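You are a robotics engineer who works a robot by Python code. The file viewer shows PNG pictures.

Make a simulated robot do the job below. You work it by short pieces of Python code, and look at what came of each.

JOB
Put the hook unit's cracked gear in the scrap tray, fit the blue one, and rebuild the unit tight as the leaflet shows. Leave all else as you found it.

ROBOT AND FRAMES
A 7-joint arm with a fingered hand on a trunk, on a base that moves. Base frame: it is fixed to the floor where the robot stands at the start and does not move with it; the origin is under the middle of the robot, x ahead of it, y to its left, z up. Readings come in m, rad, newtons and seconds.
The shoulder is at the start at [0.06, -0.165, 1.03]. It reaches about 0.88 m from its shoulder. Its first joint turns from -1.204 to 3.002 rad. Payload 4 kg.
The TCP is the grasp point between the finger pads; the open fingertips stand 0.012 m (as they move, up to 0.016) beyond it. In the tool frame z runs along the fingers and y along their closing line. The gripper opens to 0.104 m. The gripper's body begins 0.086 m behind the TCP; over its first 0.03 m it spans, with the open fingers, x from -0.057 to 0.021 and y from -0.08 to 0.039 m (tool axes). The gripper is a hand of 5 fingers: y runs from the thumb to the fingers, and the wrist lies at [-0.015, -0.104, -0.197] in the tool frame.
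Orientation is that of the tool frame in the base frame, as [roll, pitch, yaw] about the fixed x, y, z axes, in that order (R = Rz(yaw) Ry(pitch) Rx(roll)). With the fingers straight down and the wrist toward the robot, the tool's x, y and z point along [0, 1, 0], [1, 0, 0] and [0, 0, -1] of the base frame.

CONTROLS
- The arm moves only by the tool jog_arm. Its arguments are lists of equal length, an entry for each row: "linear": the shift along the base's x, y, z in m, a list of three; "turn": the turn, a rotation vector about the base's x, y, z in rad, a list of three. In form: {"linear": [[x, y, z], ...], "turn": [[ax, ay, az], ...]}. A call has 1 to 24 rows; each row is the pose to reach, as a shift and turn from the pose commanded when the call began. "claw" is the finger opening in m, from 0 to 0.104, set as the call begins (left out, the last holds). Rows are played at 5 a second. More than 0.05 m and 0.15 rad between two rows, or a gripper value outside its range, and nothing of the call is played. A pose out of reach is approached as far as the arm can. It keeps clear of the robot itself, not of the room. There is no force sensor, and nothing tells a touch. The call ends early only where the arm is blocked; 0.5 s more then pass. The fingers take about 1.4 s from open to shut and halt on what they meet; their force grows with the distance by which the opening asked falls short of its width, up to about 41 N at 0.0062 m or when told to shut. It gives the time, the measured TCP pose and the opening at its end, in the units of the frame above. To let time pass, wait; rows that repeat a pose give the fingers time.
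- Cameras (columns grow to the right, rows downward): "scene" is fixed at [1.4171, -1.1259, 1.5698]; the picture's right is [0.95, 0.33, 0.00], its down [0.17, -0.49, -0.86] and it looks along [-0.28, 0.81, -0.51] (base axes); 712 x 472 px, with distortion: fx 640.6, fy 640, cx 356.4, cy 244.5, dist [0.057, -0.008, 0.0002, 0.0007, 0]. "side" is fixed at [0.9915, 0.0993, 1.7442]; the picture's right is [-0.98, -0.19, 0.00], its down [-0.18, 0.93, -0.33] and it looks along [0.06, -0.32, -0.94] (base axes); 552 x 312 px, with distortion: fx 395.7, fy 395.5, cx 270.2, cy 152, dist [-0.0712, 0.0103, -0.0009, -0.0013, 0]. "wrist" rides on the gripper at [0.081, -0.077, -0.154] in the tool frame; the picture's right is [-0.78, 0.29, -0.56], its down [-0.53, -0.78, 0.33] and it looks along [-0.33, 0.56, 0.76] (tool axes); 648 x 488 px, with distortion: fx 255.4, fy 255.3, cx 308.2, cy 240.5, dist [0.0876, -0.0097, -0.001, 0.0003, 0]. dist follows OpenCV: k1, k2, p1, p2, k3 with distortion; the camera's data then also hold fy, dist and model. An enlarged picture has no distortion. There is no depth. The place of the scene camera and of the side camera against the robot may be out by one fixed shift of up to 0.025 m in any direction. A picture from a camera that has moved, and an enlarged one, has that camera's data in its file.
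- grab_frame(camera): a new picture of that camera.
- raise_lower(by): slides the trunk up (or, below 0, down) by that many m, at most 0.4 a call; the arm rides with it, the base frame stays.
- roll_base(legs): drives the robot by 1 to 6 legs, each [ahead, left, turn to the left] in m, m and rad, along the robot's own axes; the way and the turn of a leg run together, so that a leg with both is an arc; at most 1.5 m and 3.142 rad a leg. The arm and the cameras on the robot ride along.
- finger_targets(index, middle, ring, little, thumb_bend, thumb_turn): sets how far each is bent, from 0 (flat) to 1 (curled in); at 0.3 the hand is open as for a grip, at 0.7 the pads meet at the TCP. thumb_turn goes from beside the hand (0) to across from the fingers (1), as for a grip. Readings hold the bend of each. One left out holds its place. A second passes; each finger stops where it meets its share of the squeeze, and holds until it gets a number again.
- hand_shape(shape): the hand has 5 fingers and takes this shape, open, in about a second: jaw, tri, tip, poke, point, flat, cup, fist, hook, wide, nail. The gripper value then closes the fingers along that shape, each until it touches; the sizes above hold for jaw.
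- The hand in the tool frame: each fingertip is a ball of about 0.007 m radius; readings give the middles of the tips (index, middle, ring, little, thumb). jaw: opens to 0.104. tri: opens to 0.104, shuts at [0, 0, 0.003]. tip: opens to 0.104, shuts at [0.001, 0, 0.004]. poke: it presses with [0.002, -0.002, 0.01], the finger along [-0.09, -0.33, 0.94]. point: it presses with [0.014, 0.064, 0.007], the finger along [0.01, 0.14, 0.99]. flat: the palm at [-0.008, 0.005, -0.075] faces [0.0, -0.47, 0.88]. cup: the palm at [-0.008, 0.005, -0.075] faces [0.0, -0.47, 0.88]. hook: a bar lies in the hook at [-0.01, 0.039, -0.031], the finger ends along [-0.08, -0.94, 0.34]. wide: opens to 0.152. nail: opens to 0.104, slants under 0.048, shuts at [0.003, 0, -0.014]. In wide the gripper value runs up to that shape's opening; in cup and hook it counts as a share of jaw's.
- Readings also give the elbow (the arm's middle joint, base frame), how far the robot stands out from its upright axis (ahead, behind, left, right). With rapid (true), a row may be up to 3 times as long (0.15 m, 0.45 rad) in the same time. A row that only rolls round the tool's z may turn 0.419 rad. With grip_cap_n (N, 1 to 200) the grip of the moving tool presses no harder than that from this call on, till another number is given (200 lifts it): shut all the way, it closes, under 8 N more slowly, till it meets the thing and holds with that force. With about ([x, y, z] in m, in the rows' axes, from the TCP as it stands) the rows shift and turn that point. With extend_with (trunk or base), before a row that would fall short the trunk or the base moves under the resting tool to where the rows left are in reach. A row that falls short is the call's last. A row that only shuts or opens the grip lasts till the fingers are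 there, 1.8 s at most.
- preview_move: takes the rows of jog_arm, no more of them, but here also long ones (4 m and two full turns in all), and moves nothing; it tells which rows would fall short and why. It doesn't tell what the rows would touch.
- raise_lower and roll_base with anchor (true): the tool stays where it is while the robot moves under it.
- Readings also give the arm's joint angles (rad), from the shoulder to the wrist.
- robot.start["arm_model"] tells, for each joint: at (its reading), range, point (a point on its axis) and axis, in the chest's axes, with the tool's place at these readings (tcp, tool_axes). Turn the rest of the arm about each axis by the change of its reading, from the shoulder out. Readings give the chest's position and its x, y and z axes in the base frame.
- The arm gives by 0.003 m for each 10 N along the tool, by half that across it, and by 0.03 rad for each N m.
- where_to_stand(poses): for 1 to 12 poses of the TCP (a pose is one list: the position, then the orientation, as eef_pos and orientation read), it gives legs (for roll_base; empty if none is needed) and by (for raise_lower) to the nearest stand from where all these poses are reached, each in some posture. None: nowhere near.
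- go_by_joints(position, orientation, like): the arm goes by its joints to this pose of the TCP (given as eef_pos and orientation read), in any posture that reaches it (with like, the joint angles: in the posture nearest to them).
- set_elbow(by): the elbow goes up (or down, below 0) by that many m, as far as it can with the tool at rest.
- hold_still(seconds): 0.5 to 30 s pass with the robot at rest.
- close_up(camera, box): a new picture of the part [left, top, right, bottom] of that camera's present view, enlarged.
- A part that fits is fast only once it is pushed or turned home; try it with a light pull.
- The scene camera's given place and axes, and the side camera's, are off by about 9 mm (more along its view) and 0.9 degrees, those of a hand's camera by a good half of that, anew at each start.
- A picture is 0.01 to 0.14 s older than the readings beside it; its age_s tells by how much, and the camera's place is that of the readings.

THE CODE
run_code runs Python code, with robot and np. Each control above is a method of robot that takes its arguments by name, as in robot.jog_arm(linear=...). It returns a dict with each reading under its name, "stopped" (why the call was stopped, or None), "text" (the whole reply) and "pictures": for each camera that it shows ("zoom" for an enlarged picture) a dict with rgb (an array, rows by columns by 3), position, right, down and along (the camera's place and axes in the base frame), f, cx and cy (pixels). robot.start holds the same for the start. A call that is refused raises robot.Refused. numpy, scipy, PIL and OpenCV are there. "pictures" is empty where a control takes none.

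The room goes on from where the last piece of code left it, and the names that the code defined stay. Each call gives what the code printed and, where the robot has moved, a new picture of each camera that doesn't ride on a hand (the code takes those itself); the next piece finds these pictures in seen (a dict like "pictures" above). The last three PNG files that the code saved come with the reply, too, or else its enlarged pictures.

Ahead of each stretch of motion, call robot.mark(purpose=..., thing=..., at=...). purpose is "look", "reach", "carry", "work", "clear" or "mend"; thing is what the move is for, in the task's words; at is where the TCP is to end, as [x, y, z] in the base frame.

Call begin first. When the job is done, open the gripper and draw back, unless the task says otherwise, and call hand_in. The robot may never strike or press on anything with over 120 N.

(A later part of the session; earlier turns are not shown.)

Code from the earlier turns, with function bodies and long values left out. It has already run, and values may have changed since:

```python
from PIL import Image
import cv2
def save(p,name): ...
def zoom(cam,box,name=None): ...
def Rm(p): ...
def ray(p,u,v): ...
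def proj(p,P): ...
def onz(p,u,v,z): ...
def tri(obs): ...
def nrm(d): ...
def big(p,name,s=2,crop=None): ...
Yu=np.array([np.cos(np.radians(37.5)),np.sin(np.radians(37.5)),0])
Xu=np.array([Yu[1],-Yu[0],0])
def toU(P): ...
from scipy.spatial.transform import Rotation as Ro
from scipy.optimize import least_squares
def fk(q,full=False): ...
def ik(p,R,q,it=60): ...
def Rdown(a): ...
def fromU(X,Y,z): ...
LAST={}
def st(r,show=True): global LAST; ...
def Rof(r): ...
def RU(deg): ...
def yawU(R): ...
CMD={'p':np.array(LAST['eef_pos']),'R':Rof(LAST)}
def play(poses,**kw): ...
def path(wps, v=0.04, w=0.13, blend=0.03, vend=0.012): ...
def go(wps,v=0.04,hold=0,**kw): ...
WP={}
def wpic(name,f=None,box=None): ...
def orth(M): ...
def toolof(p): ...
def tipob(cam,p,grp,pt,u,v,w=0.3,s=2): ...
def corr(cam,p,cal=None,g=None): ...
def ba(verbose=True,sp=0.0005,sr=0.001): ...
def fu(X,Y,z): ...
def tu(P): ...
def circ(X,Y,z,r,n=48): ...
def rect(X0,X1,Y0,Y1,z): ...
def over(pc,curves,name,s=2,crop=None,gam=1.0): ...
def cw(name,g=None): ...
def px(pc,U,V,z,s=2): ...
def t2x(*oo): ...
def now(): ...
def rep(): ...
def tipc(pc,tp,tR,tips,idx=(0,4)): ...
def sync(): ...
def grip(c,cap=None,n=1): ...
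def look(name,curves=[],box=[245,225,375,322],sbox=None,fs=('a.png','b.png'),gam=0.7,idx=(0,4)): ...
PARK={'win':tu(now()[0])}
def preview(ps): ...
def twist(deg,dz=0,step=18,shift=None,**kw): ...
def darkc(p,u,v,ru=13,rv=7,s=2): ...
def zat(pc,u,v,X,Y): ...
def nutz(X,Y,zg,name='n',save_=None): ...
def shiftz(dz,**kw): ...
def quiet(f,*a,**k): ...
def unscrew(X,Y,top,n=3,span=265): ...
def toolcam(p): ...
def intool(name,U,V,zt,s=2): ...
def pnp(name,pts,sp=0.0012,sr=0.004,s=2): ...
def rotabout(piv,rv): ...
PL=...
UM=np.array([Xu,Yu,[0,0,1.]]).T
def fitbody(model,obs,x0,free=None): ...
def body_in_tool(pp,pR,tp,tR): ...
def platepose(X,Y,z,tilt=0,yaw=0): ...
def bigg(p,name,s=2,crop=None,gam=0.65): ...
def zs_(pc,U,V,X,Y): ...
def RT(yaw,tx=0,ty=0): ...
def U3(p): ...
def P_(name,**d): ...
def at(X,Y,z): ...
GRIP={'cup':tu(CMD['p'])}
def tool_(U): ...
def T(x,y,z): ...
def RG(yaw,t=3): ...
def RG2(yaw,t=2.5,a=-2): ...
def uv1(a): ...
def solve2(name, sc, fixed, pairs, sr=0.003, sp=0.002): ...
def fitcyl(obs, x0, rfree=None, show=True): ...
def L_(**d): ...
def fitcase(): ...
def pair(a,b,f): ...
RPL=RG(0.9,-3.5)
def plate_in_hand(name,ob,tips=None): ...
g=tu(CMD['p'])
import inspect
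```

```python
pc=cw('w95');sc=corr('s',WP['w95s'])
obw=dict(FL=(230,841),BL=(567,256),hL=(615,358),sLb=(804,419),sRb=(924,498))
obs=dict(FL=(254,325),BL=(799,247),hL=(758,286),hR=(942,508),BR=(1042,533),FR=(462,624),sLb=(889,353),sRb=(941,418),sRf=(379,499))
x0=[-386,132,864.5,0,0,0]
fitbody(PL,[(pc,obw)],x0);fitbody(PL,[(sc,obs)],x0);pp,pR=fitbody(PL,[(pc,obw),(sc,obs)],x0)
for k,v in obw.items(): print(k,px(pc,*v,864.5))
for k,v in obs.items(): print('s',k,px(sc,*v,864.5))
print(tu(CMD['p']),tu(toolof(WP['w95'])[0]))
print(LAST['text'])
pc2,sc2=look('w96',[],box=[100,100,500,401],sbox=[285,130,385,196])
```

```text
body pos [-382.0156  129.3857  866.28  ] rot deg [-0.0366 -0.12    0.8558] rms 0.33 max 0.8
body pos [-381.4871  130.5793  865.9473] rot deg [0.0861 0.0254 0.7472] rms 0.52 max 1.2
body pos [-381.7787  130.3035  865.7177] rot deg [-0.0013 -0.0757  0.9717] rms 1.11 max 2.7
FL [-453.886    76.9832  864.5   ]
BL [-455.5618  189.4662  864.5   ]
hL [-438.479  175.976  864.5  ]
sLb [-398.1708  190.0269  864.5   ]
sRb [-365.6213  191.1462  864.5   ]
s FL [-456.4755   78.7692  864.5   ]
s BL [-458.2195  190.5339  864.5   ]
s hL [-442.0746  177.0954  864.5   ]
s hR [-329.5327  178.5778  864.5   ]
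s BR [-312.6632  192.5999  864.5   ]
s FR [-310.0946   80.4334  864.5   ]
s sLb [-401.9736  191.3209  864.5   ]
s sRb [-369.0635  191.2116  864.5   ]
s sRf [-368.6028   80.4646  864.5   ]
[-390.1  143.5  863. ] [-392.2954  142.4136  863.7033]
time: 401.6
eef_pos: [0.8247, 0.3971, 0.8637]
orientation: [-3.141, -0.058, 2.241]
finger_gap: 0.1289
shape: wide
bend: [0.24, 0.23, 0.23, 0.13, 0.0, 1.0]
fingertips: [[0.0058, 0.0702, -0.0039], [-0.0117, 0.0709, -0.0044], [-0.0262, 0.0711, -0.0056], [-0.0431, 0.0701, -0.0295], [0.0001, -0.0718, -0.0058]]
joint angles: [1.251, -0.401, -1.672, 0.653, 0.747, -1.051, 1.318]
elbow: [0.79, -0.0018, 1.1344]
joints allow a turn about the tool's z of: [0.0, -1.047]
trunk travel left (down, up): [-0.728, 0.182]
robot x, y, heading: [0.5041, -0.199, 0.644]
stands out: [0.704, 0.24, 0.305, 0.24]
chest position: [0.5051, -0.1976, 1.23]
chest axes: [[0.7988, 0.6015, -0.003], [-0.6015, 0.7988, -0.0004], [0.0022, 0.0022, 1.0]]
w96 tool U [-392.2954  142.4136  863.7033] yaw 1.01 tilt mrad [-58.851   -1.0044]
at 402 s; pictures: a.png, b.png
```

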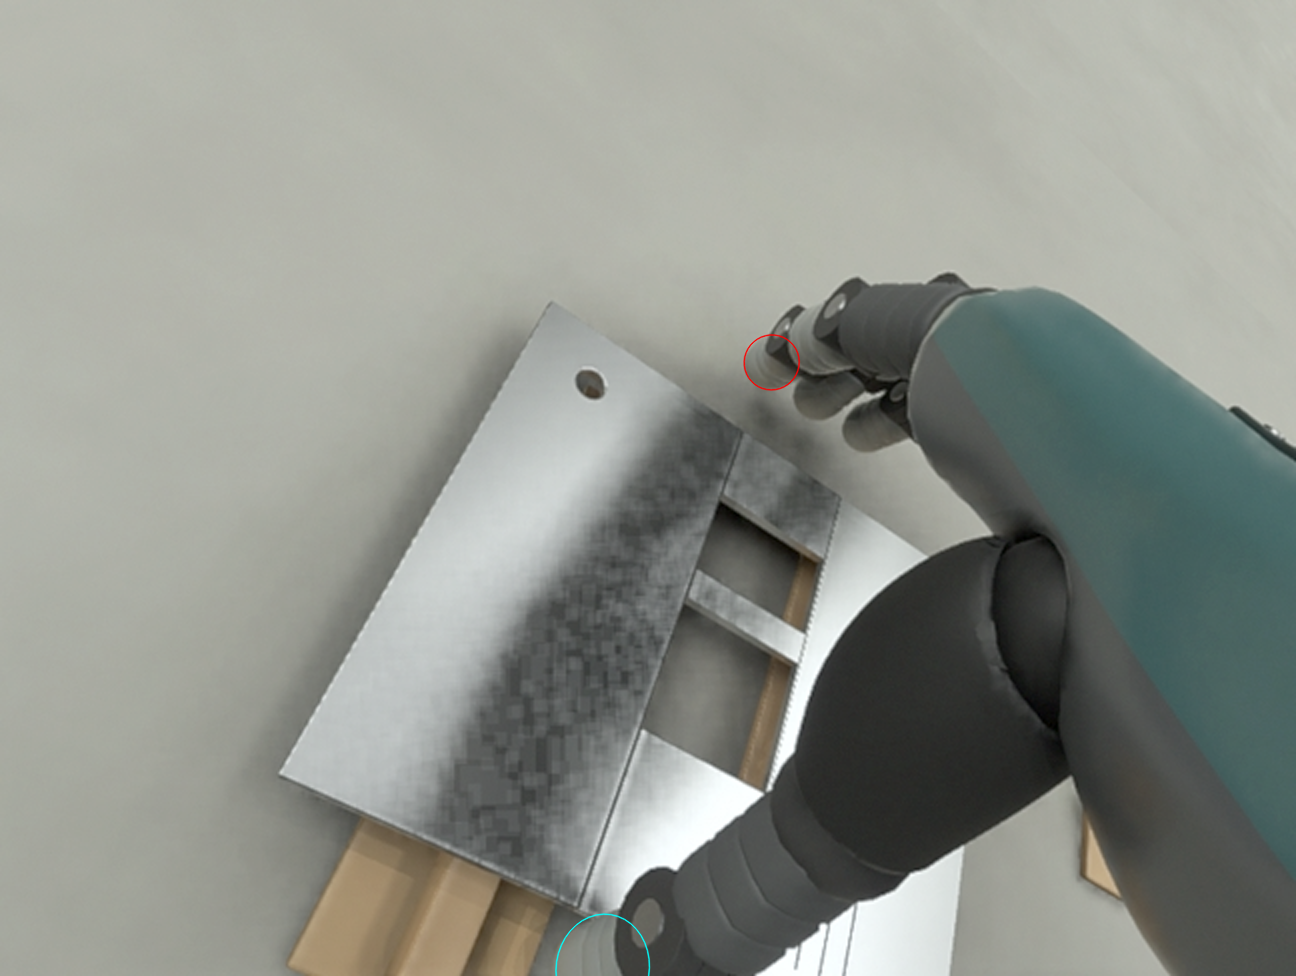

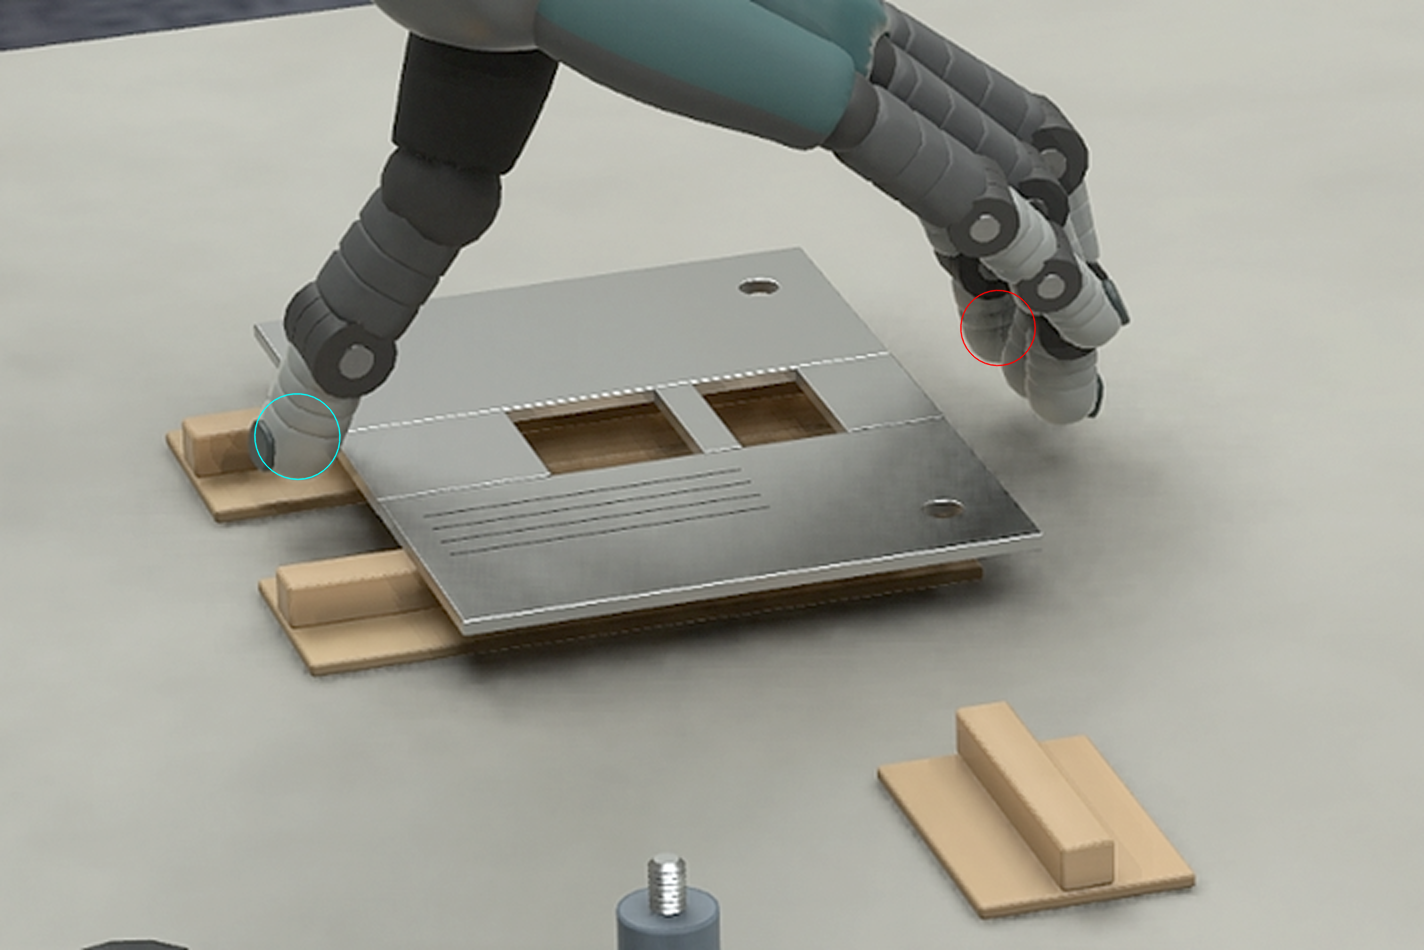

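```python
np.set_printoptions(linewidth=200,precision=1,suppress=True)
for k,p in WP.items():
    if 'tips' in p:
        t=p['tips']*1000
        if abs(t[4,1])>50: print(k,tu(p['tp']),round(yawU(p['tR']),1),np.array([p['tR'][:,2]@Xu,p['tR'][:,2]@Yu])*57.3,'i',t[0],'m',t[1],'r',t[2],'th',t[4])
np.set_printoptions(precision=4)
print(GRIP.keys(), PARK.keys())
print(list(WP.keys()))
```

```text
w1a [-291.3 -218.2 1262.4] -0.4 [-0.1 -0.1] i [ 6.  57.6  3.2] m [-10.9  59.2   4.8] r [-27.7  58.8   0. ] th [  0.5 -58.9   2. ]
w1b [-291.3 -218.2 1262.4] -0.4 [-0.1 -0.1] i [ 6.  57.6  3.2] m [-10.9  59.2   4.8] r [-27.7  58.8   0. ] th [  0.5 -58.9   2. ]
w19 [ -2.    4.6 954.2] -0.2 [-0.1  0. ] i [ 6.1 67.4 -2.8] m [-10.8  69.8  -2.9] r [-26.4  71.6  -6.5] th [  0.1 -69.1  -5.1]
w20 [  2.5   3.6 935.3] -0.3 [-0.2  0.7] i [ 6.2 61.7  2. ] m [-11.   60.7   2.6] r [-26.7  60.3  -0.9] th [ -0.3 -61.3  -0.4]
w21 [  2.7  -1.  948.4] 0.2 [ 0.  -0.1] i [ 5.  46.1  5.9] m [-10.3  54.7   3.3] r [-26.7  55.    1.4] th [ -0.2 -53.6   1.6]
w22 [  3.1   3.  944.6] -0.2 [-0.1  4.8] i [ 6.4 69.5 -3.7] m [-10.7  70.   -2. ] r [-27.4  69.8  -6. ] th [ -0.3 -69.8  -5.3]
w23 [  2.4   4.4 931.3] 0.0 [0.1 0.4] i [ 6.  62.2  1.2] m [-11.1  59.5   2.6] r [-28.3  60.5  -0.9] th [ -0.3 -60.8  -0.4]
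w24 [  1.3   4.  933.8] -0.1 [0.2 0.1] i [ 5.5 62.   1. ] m [-11.1  59.5   2.6] r [-27.8  60.6  -1. ] th [ -0.3 -60.8  -0.4]
w25 [  0.8   5.3 940.2] -0.0 [-0.1  0.1] i [ 7.5 61.5  1.7] m [-11.1  59.5   2.6] r [-27.8  60.6  -1. ] th [ -0.9 -61.6  -0.1]
w26 [  1.2   5.6 933.4] -0.1 [-0.1  0.4] i [ 5.3 62.   2.2] m [-11.1  59.5   2.6] r [-28.5  60.1  -0.5] th [ -0.9 -61.6  -0.1]
w27 [ -8.8   3.8 927.7] 8.2 [-0.  -0.2] i [ 5.5 71.8 -4.8] m [-11.1  54.    2.5] r [-28.3  54.5  -1.5] th [-10.5 -61.9  -1.6]
w28 [ -9.    4.2 941.8] 8.2 [-0.2 -4. ] i [ 5.5 71.8 -4.8] m [-11.1  54.    2.5] r [-29.5  53.5  -0.5] th [-10.9 -61.3  -1.8]
w29 [ -9.3   4.7 947.7] 8.3 [-7.6 -6. ] i [ 5.5 71.8 -4.8] m [-11.1  54.    2.5] r [-29.5  53.5  -0.5] th [-10.9 -61.3  -1.8]
w30 [-391.4  138.8  869.2] 8.5 [-7.7 -0.8] i [ 5.5 71.8 -4.8] m [-11.1  54.    2.5] r [-29.5  53.5  -0.5] th [-11.7 -61.1  -0.5]
w31 [-390.9  140.2  860.1] 8.5 [-7.7 -0.8] i [ 5.5 71.8 -4.8] m [-10.8  72.6  -0.1] r [-29.5  71.1  -5.1] th [-11.1 -59.5  -2. ]
w92 [-389.5  140.9  877. ] 0.9 [-3.4 -0. ] i [ 6.  70.9 -5.4] m [-11.4  71.4  -1.8] r [-26.5  72.   -6.6] th [  0.  -72.   -4.7]
w93 [-392.   143.7  861.6] 0.9 [-3.4  0.1] i [ 5.5 58.4  2.4] m [-11.4  71.4  -1.8] r [-28.5  58.3  -1.3] th [-12.  -63.7  -3.6]
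w94 [-390.1  145.6  868. ] 1.0 [-3.4 -0.5] i [ 6.5 56.1  2.2] m [-11.4  71.4  -1.8] r [-27.9  55.8  -2. ] th [-10.2 -61.9  -2.2]
w95 [-391.2  143.   863.7] 0.9 [-3.3 -0.1] i [ 5.8 70.2 -3.9] m [-11.7  70.9  -4.4] r [-26.2  71.1  -5.6] th [  0.1 -71.8  -5.8]
w96 [-391.2  143.   863.7] 0.9 [-3.3 -0.1] i [ 5.8 70.2 -3.9] m [-11.7  70.9  -4.4] r [-26.2  71.1  -5.6] th [  0.1 -71.8  -5.8]
dict_keys(['cup', 'spacer', 'gear']) dict_keys(['win', 'nutL', 'nutR', 'dog', 'bar', 'bob', 'case', 'cup', 'spacer'])
['w1a', 'w1b', 'w2', 'w2a', 'w2b', 'w2c', 'w3a', 'w4', 'w4s', 'w5', 'w5s', 'w6', 'w6s', 'w7', 'w7s', 'w8', 'w8s', 'w9', 'w9s', 'w10', 'w10s', 'n', 'w11', 'w11s', 'w12', 'w12s', 'w13', 'w13s', 'w14', 'w15', 'w15s', 'w16', 'w16s', 'w17', 'w17s', 'w18', 'w18s', 'w19', 'w19s', 'w20', 'w20s', 'w21', 'w21s', 'w22', 'w22s', 'w23', 'w23s', 'w24', 'w24s', 'w25', 'w25s', 'w26', 'w26s', 'w27', 'w27s', 'w28', 'w28s', 'w29', 'w29s', 'w30', 'w30s', 'w31', 'w31s', 'w32', 'w32s', 'w33', 'w33s', 'w34', 'w34s', 'w35', 'w35s', 'w36', 'w36s', 'w37', 'w37s', 'w38', 'w38s', 'w39', 'w39s', 'w40', 'w40s', 'w41', 'w41s', 'w42', 'w42s', 'w43', 'w43s', 'w44', 'w44s', 'w45', 'w45s', 'w46', 'w46s', 'w47', 'w47s', 'w48', 'w49', 'w49s', 'w50', 'w50s', 'w51', 'w51s', 'w52', 'w52s', 'w53', 'w53s', 'w54', 'w54s', 'w55', 'w55s', 'w56', 'w56s', 'w57', 'w57s', 'w58', 'w58s', 'w59', 'w59s', 'w60', 'w60s', 'w61', 'w61s', 'w62', 'w62s', 'w63', 'w63s', 'w64', 'w64s', 'w65', 'w65s', 'w65i', 'w66', 'w66s', 'w67', 'w67s', 'w68', 'w68s', 'w69', 'w69s', 'w70', 'w70s', 'w71', 'w71s', 'w72', 'w72s', 'w73', 'w73s', 'w74', 'w74s', 'w75', 'w75s', 'w76', 'w76s', 'w77', 'w77s', 'w77i', 'w78', 'w78s', 'w79', 'w79s', 'w80', 'w80s', 'w81', 'w81s', 'w82', 'w82s', 'w83', 'w83s', 'w84', 'w85', 'w85s', 'w86', 'w86s', 'w87', 'w87s', 'w88',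 'w88s', 'w89', 'w89s', 'w90', 'w90s', 'w91', 'w91s', 'w92', 'w92s', 'w93', 'w93s', 'w94', 'w94s', 'w95', 'w95s', 'w96', 'w96s']
at 402 s; pictures: none, as the robot has not moved
```

```python
def tile(names,f,w=712):
    ims=[]
    for n in names:
        im=WP[n]['rgb'];im=(255*(im/255.)**0.7).astype(np.uint8)
        im=cv2.resize(im,(w,int(w*0.72)),interpolation=cv2.INTER_CUBIC);cv2.putText(im,n,(5,20),0,0.7,(255,0,0),2);ims.append(im)
    if len(ims)%2: ims.append(ims[0]*0)
    Image.fromarray(np.vstack([np.hstack(ims[i:i+2]) for i in range(0,len(ims),2)])).save(f)
tile(['w27s','w28s','w29s','w30s'],'a.png',w=800)
tile(['w93s','w94s','w93','w94'],'b.png',w=800)
tile(['w23s','w25s','w21s','w20s'],'c.png',w=800)
```

```text
at 402 s; pictures: a.png, b.png, c.png
```

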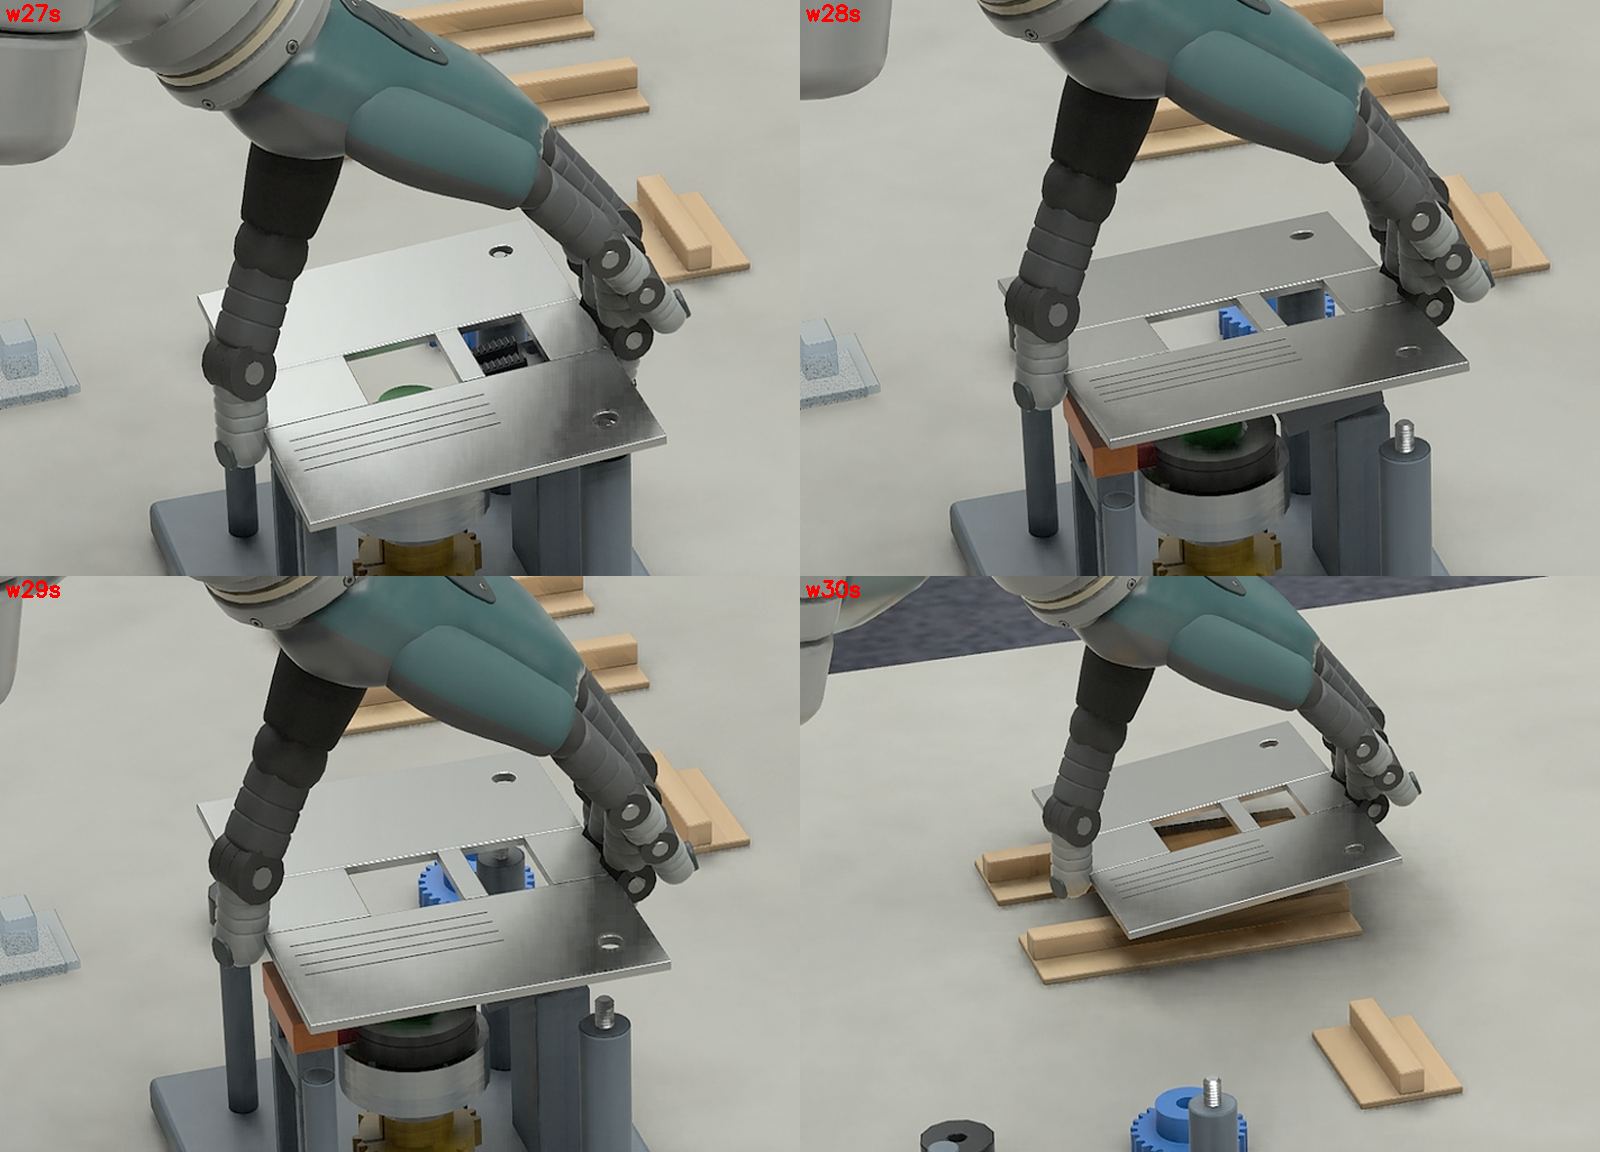

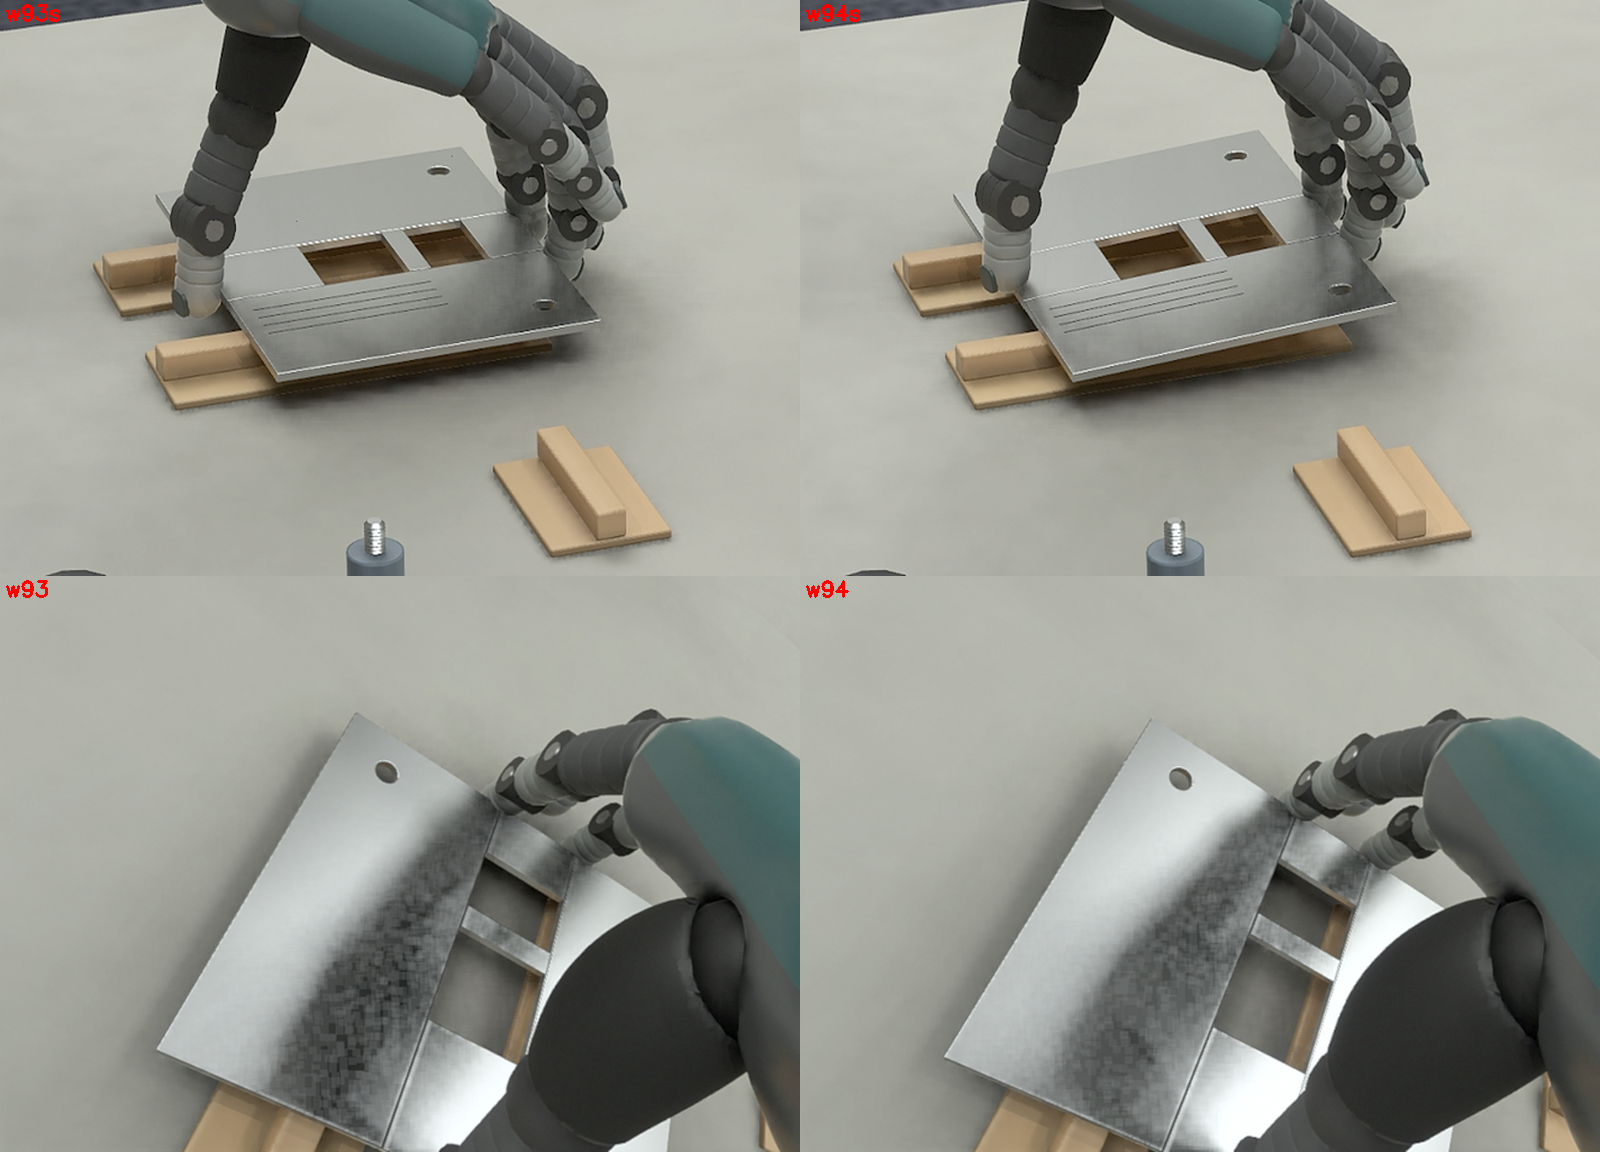

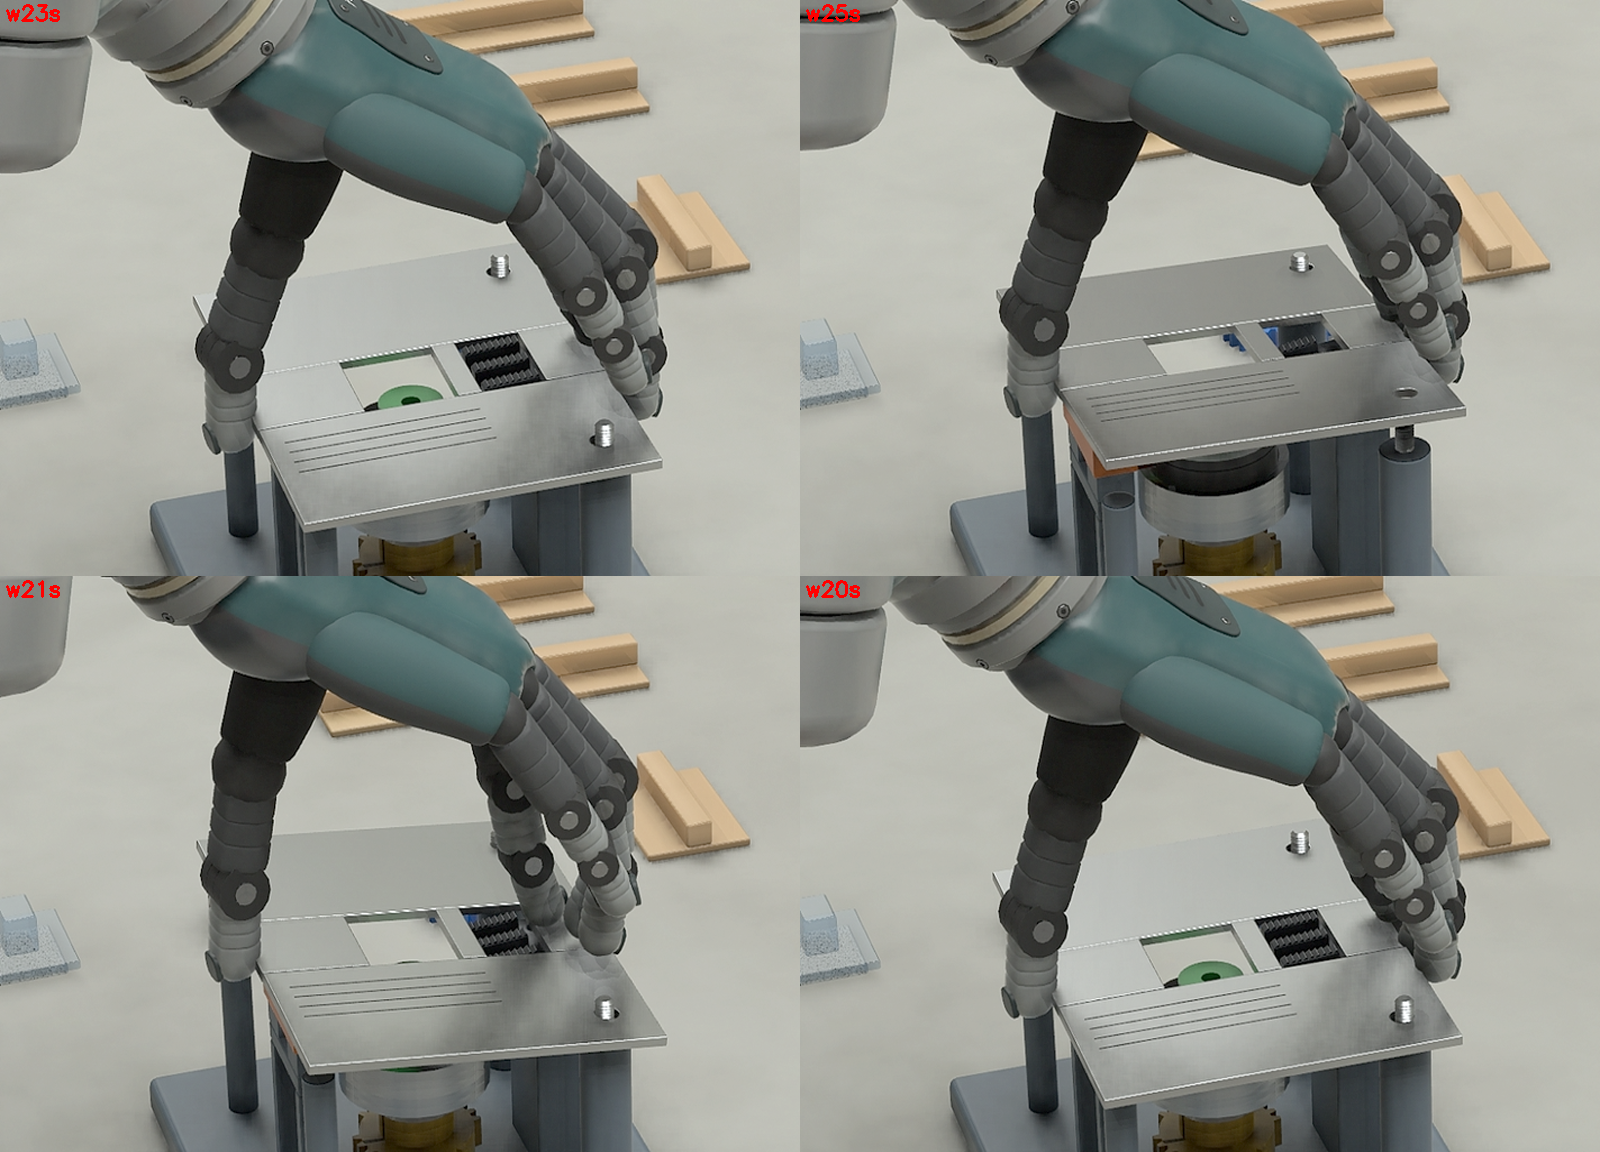

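```python
RPL=RG2(0.85,-5.5,-2)
for nm,t in dict(index=(5.5,58.4,2.4),ring=(-28.5,58.3,-1.3),thumb=(-11,-61.5,-1.8),thumb_open=(0,-71.8,-5.8),mid_open=(-11.4,71.4,-1.8)).items():
    print(nm,UM.T@RPL@np.array(t))
tgt=fu(-390.3,136.5,861.4)
robot.mark(purpose='mend',thing='top plate',at=[float(a) for a in tgt])
go([(tgt,RPL)],v=0.006)
pc,sc=look('w97',[],box=[130,130,450,371],sbox=[285,130,385,196],idx=(0,2,4))
```

```text
index [-6.3757 58.36    0.1684]
ring [27.8215 58.6383  0.5869]
thumb [ 11.8276 -61.3566  -1.4001]
thumb_open [  1.3829 -71.9461   3.2755]
mid_open [10.6998 71.4603  3.1783]
t 402.4 stopped None pos [0.8216 0.3933 0.8612] U [-0.3901  0.1382  0.8612] rpy [ 3.106 -0.096  2.236] gap 0.1265
   err mm [ 1.4549  0.8667 -0.2   ] rot mrad [ 0.428  -0.5322 -4.1959] yaw 0.4 q [1.246, -0.347, -1.691, 0.773, 0.684, -1.058, 1.429]
w97 tool U [-391.128   136.5694  862.4242] yaw 0.46 tilt mrad [-95.6548  34.4587]
at 402 s; pictures: scene, side, a.png, b.png
```

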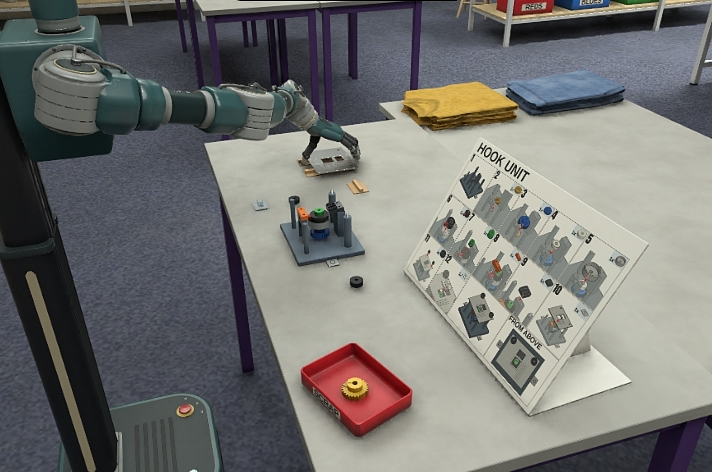

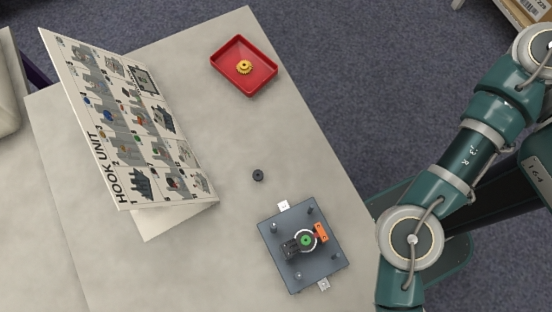

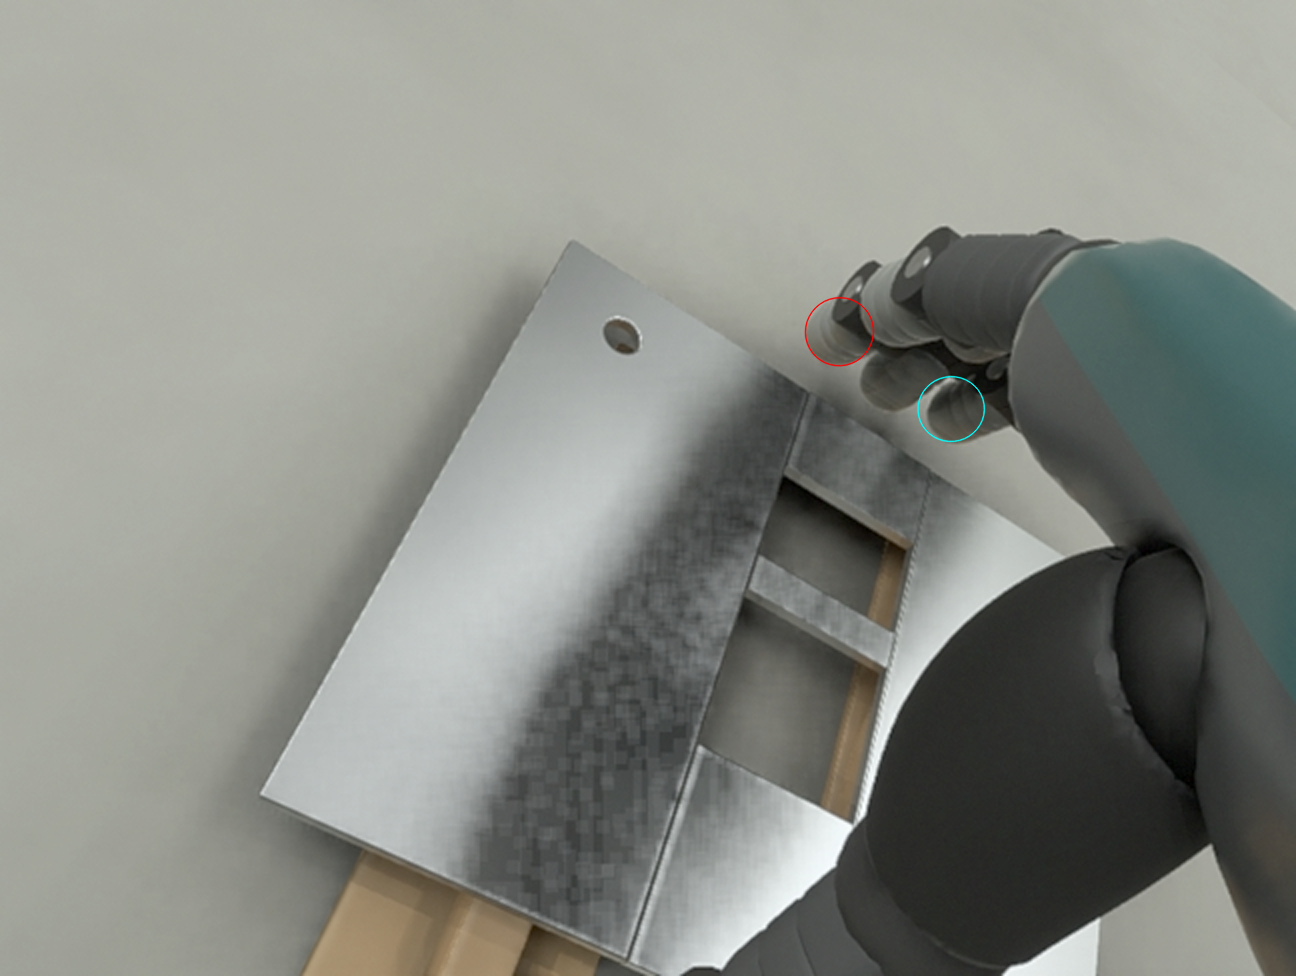

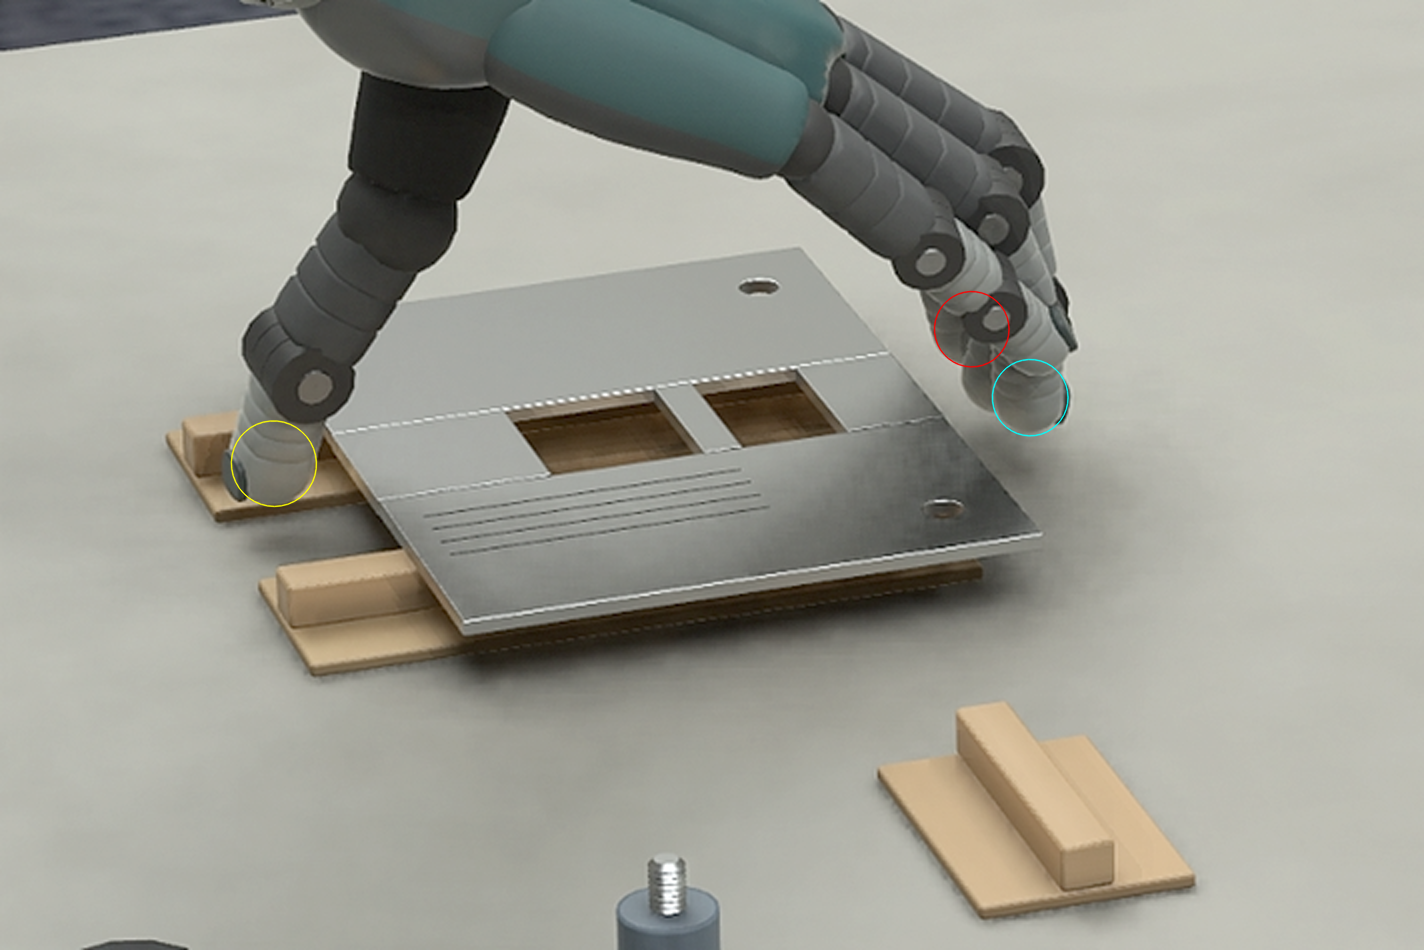

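```python
obw=dict(FL=(261,794),BL=(573,240),hL=(622,335),sLb=(808,394),sRb=(931,475),sLf=(630,958))
o,R=plate_in_hand('w97',obw)
for nm,t in dict(index=(5.5,58.4,2.4),ring=(-28.5,58.3,-1.3),thumb=(-11,-61.5,-1.8),thumb2=(-12,-63.7,-3.6)).items():
    print(nm,R.T@(np.array(t)-o))
print('tcp in plate',R.T@(-o))
# with plate flat constraint
pcw=cw('w97')
def f(x):
    r=[]
    for k,(U,V) in obw.items():
        P=fu(*(Ro.from_rotvec([0,0,x[3]]).as_matrix()@np.array(PL[k],float)+x[:3]));r+=list(proj(pcw,P)[0]-uv1((U,V)))
    return r
s=least_squares(f,[-382,130,866,0]);print(s.x,np.degrees(s.x[3]),np.sqrt(np.mean(s.fun**2)),tu(toolof(WP['w97'])[0])-s.x[:3])
```

```text
body pos [-380.9525  129.8634  866.8363] rot deg [-0.545   0.2545  0.643 ] rms 0.51 max 1.0
origin in tool [-9.6317 -6.6272 -5.5936]
 tip 0 in plate [-15.2909  76.8088   3.1648]
 tip 2 in plate [16.7339 77.6662  1.9898]
 tip 4 in plate [ -9.8294 -64.0962  -2.4963]
index [-15.5995  65.3044  -3.6596]
ring [18.5955 65.075  -3.0715]
thumb [  0.8534 -54.6452  -6.3611]
thumb2 [  2.0061 -56.9229  -4.7599]
tcp in plate [-10.0798   6.8615  -4.3925]
[-380.8186  130.0833  866.3447    0.0121] 0.6946265175411891 0.6329769540534927 [-10.3094   6.4861  -3.9205]
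at 402 s; pictures: none, as the robot has not moved
```

```python
play([(fu(-390.3,136.1,860.8),RPL)],grip_cap_n=25)
r=robot.finger_targets(index=0.38,ring=0.38,thumb_bend=0.47);st(r);print(r['bend'],np.array(r['fingertips'])*1000)
pc,sc=look('w98',[],box=[130,130,450,371],sbox=[285,130,385,196],idx=(0,2,4))
```

```text
t 402.9 stopped None pos [0.8204 0.3938 0.8606] U [-0.3912  0.1375  0.8606] rpy [ 3.108 -0.097  2.235] gap 0.1265
   err mm [ 0.5722  1.6102 -0.2   ] rot mrad [-0.0176  1.6504 -5.0035] yaw 0.4 q [1.244, -0.347, -1.691, 0.771, 0.686, -1.056, 1.428]
t 404.1 stopped None pos [0.82   0.3939 0.8606] U [-0.3916  0.1373  0.8606] rpy [ 3.105 -0.096  2.239] gap 0.1085
[0.33, 0.24, 0.33, 0.16, 0.13, 1.0] [[  6.8  56.9   1.8]
 [-10.6  69.9  -2.3]
 [-28.4  56.9  -1.3]
 [-43.2  66.6 -26.6]
 [ -9.2 -65.3  -3.1]]
w98 tool U [-391.961   137.883   861.1125] yaw 0.6 tilt mrad [-97.1626  36.3545]
at 404 s; pictures: scene, side, a.png, b.png
```

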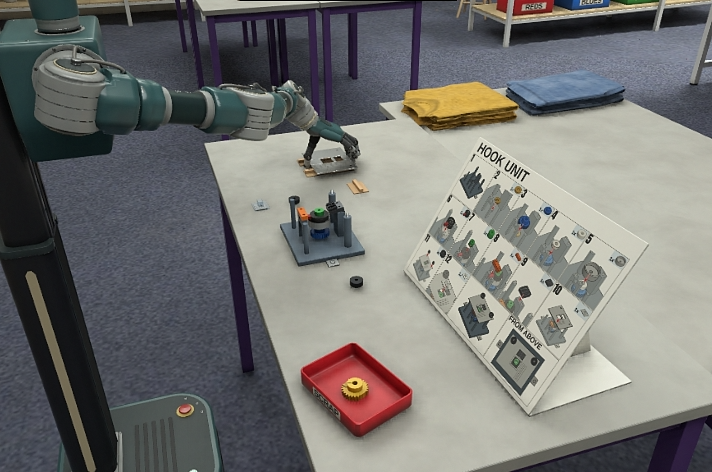

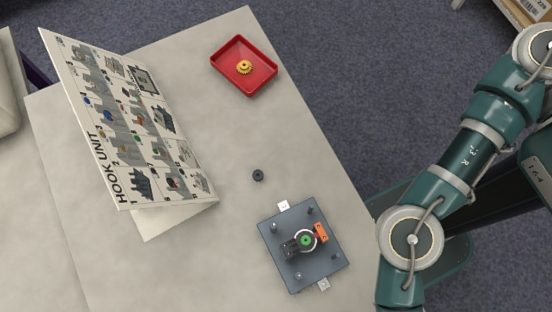

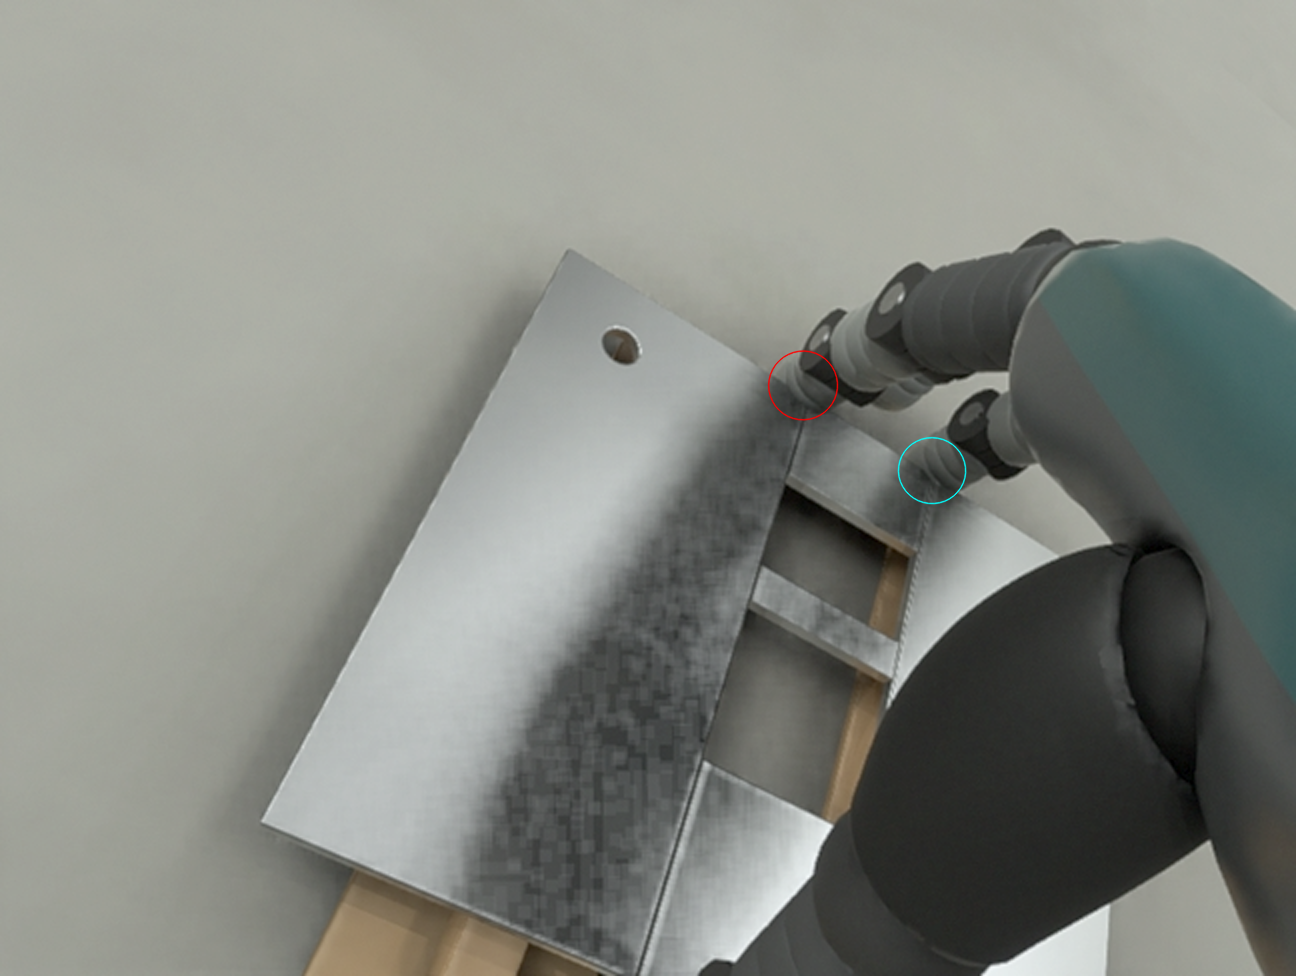

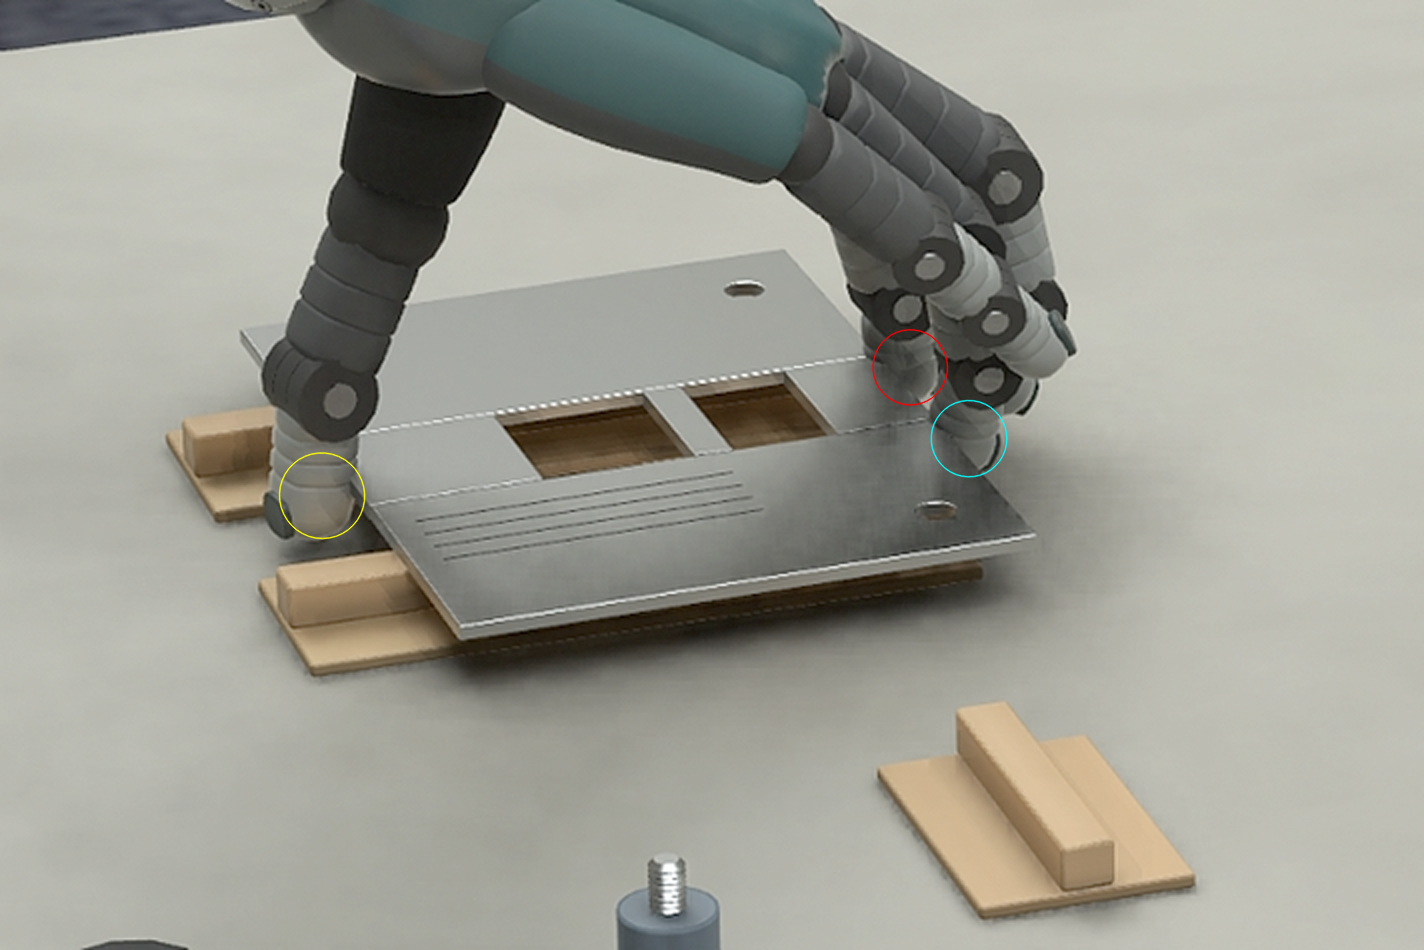

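```python
o98,R98=plate_in_hand('w98',dict(FL=(262,821),BL=(569,249),hL=(622,344),sRb=(931,487)))
go([(fu(-390.3,136.1,865.8),RPL)],v=0.003)
print(LAST['bend'],np.array(LAST['fingertips'])*1000)
pc,sc=look('w99',[],box=[130,130,450,371],sbox=[285,130,385,196],idx=(0,2,4))
```

```text
body pos [-381.3115  126.5043  872.6138] rot deg [-5.1678  1.2911  1.2969] rms 0.34 max 0.6
origin in tool [ -9.3255 -11.0504 -12.8876]
 tip 0 in plate [-16.4635  69.2823  -4.6828]
 tip 2 in plate [18.867  68.8599 -4.2085]
 tip 4 in plate [ -1.3895 -52.5536 -16.5837]
t 404.9 stopped None pos [0.8195 0.3937 0.8637] U [-0.3917  0.1368  0.8637] rpy [ 3.109 -0.096  2.235] gap 0.1082
   err mm [-0.3278  1.5102 -2.1   ] rot mrad [-1.419   1.8142 -4.9083] yaw 0.4 q [1.25, -0.34, -1.686, 0.789, 0.684, -1.066, 1.431]
[0.33, 0.24, 0.33, 0.16, 0.14, 1.0] [[  6.8  56.9   1.8]
 [-10.6  69.9  -2.3]
 [-27.7  56.3  -0.7]
 [-43.2  66.6 -26.6]
 [ -8.4 -64.8  -1.9]]
w99 tool U [-392.2545  136.2258  864.9527] yaw 0.49 tilt mrad [-95.8315  32.4961]
at 405 s; pictures: scene, side, a.png, b.png
```

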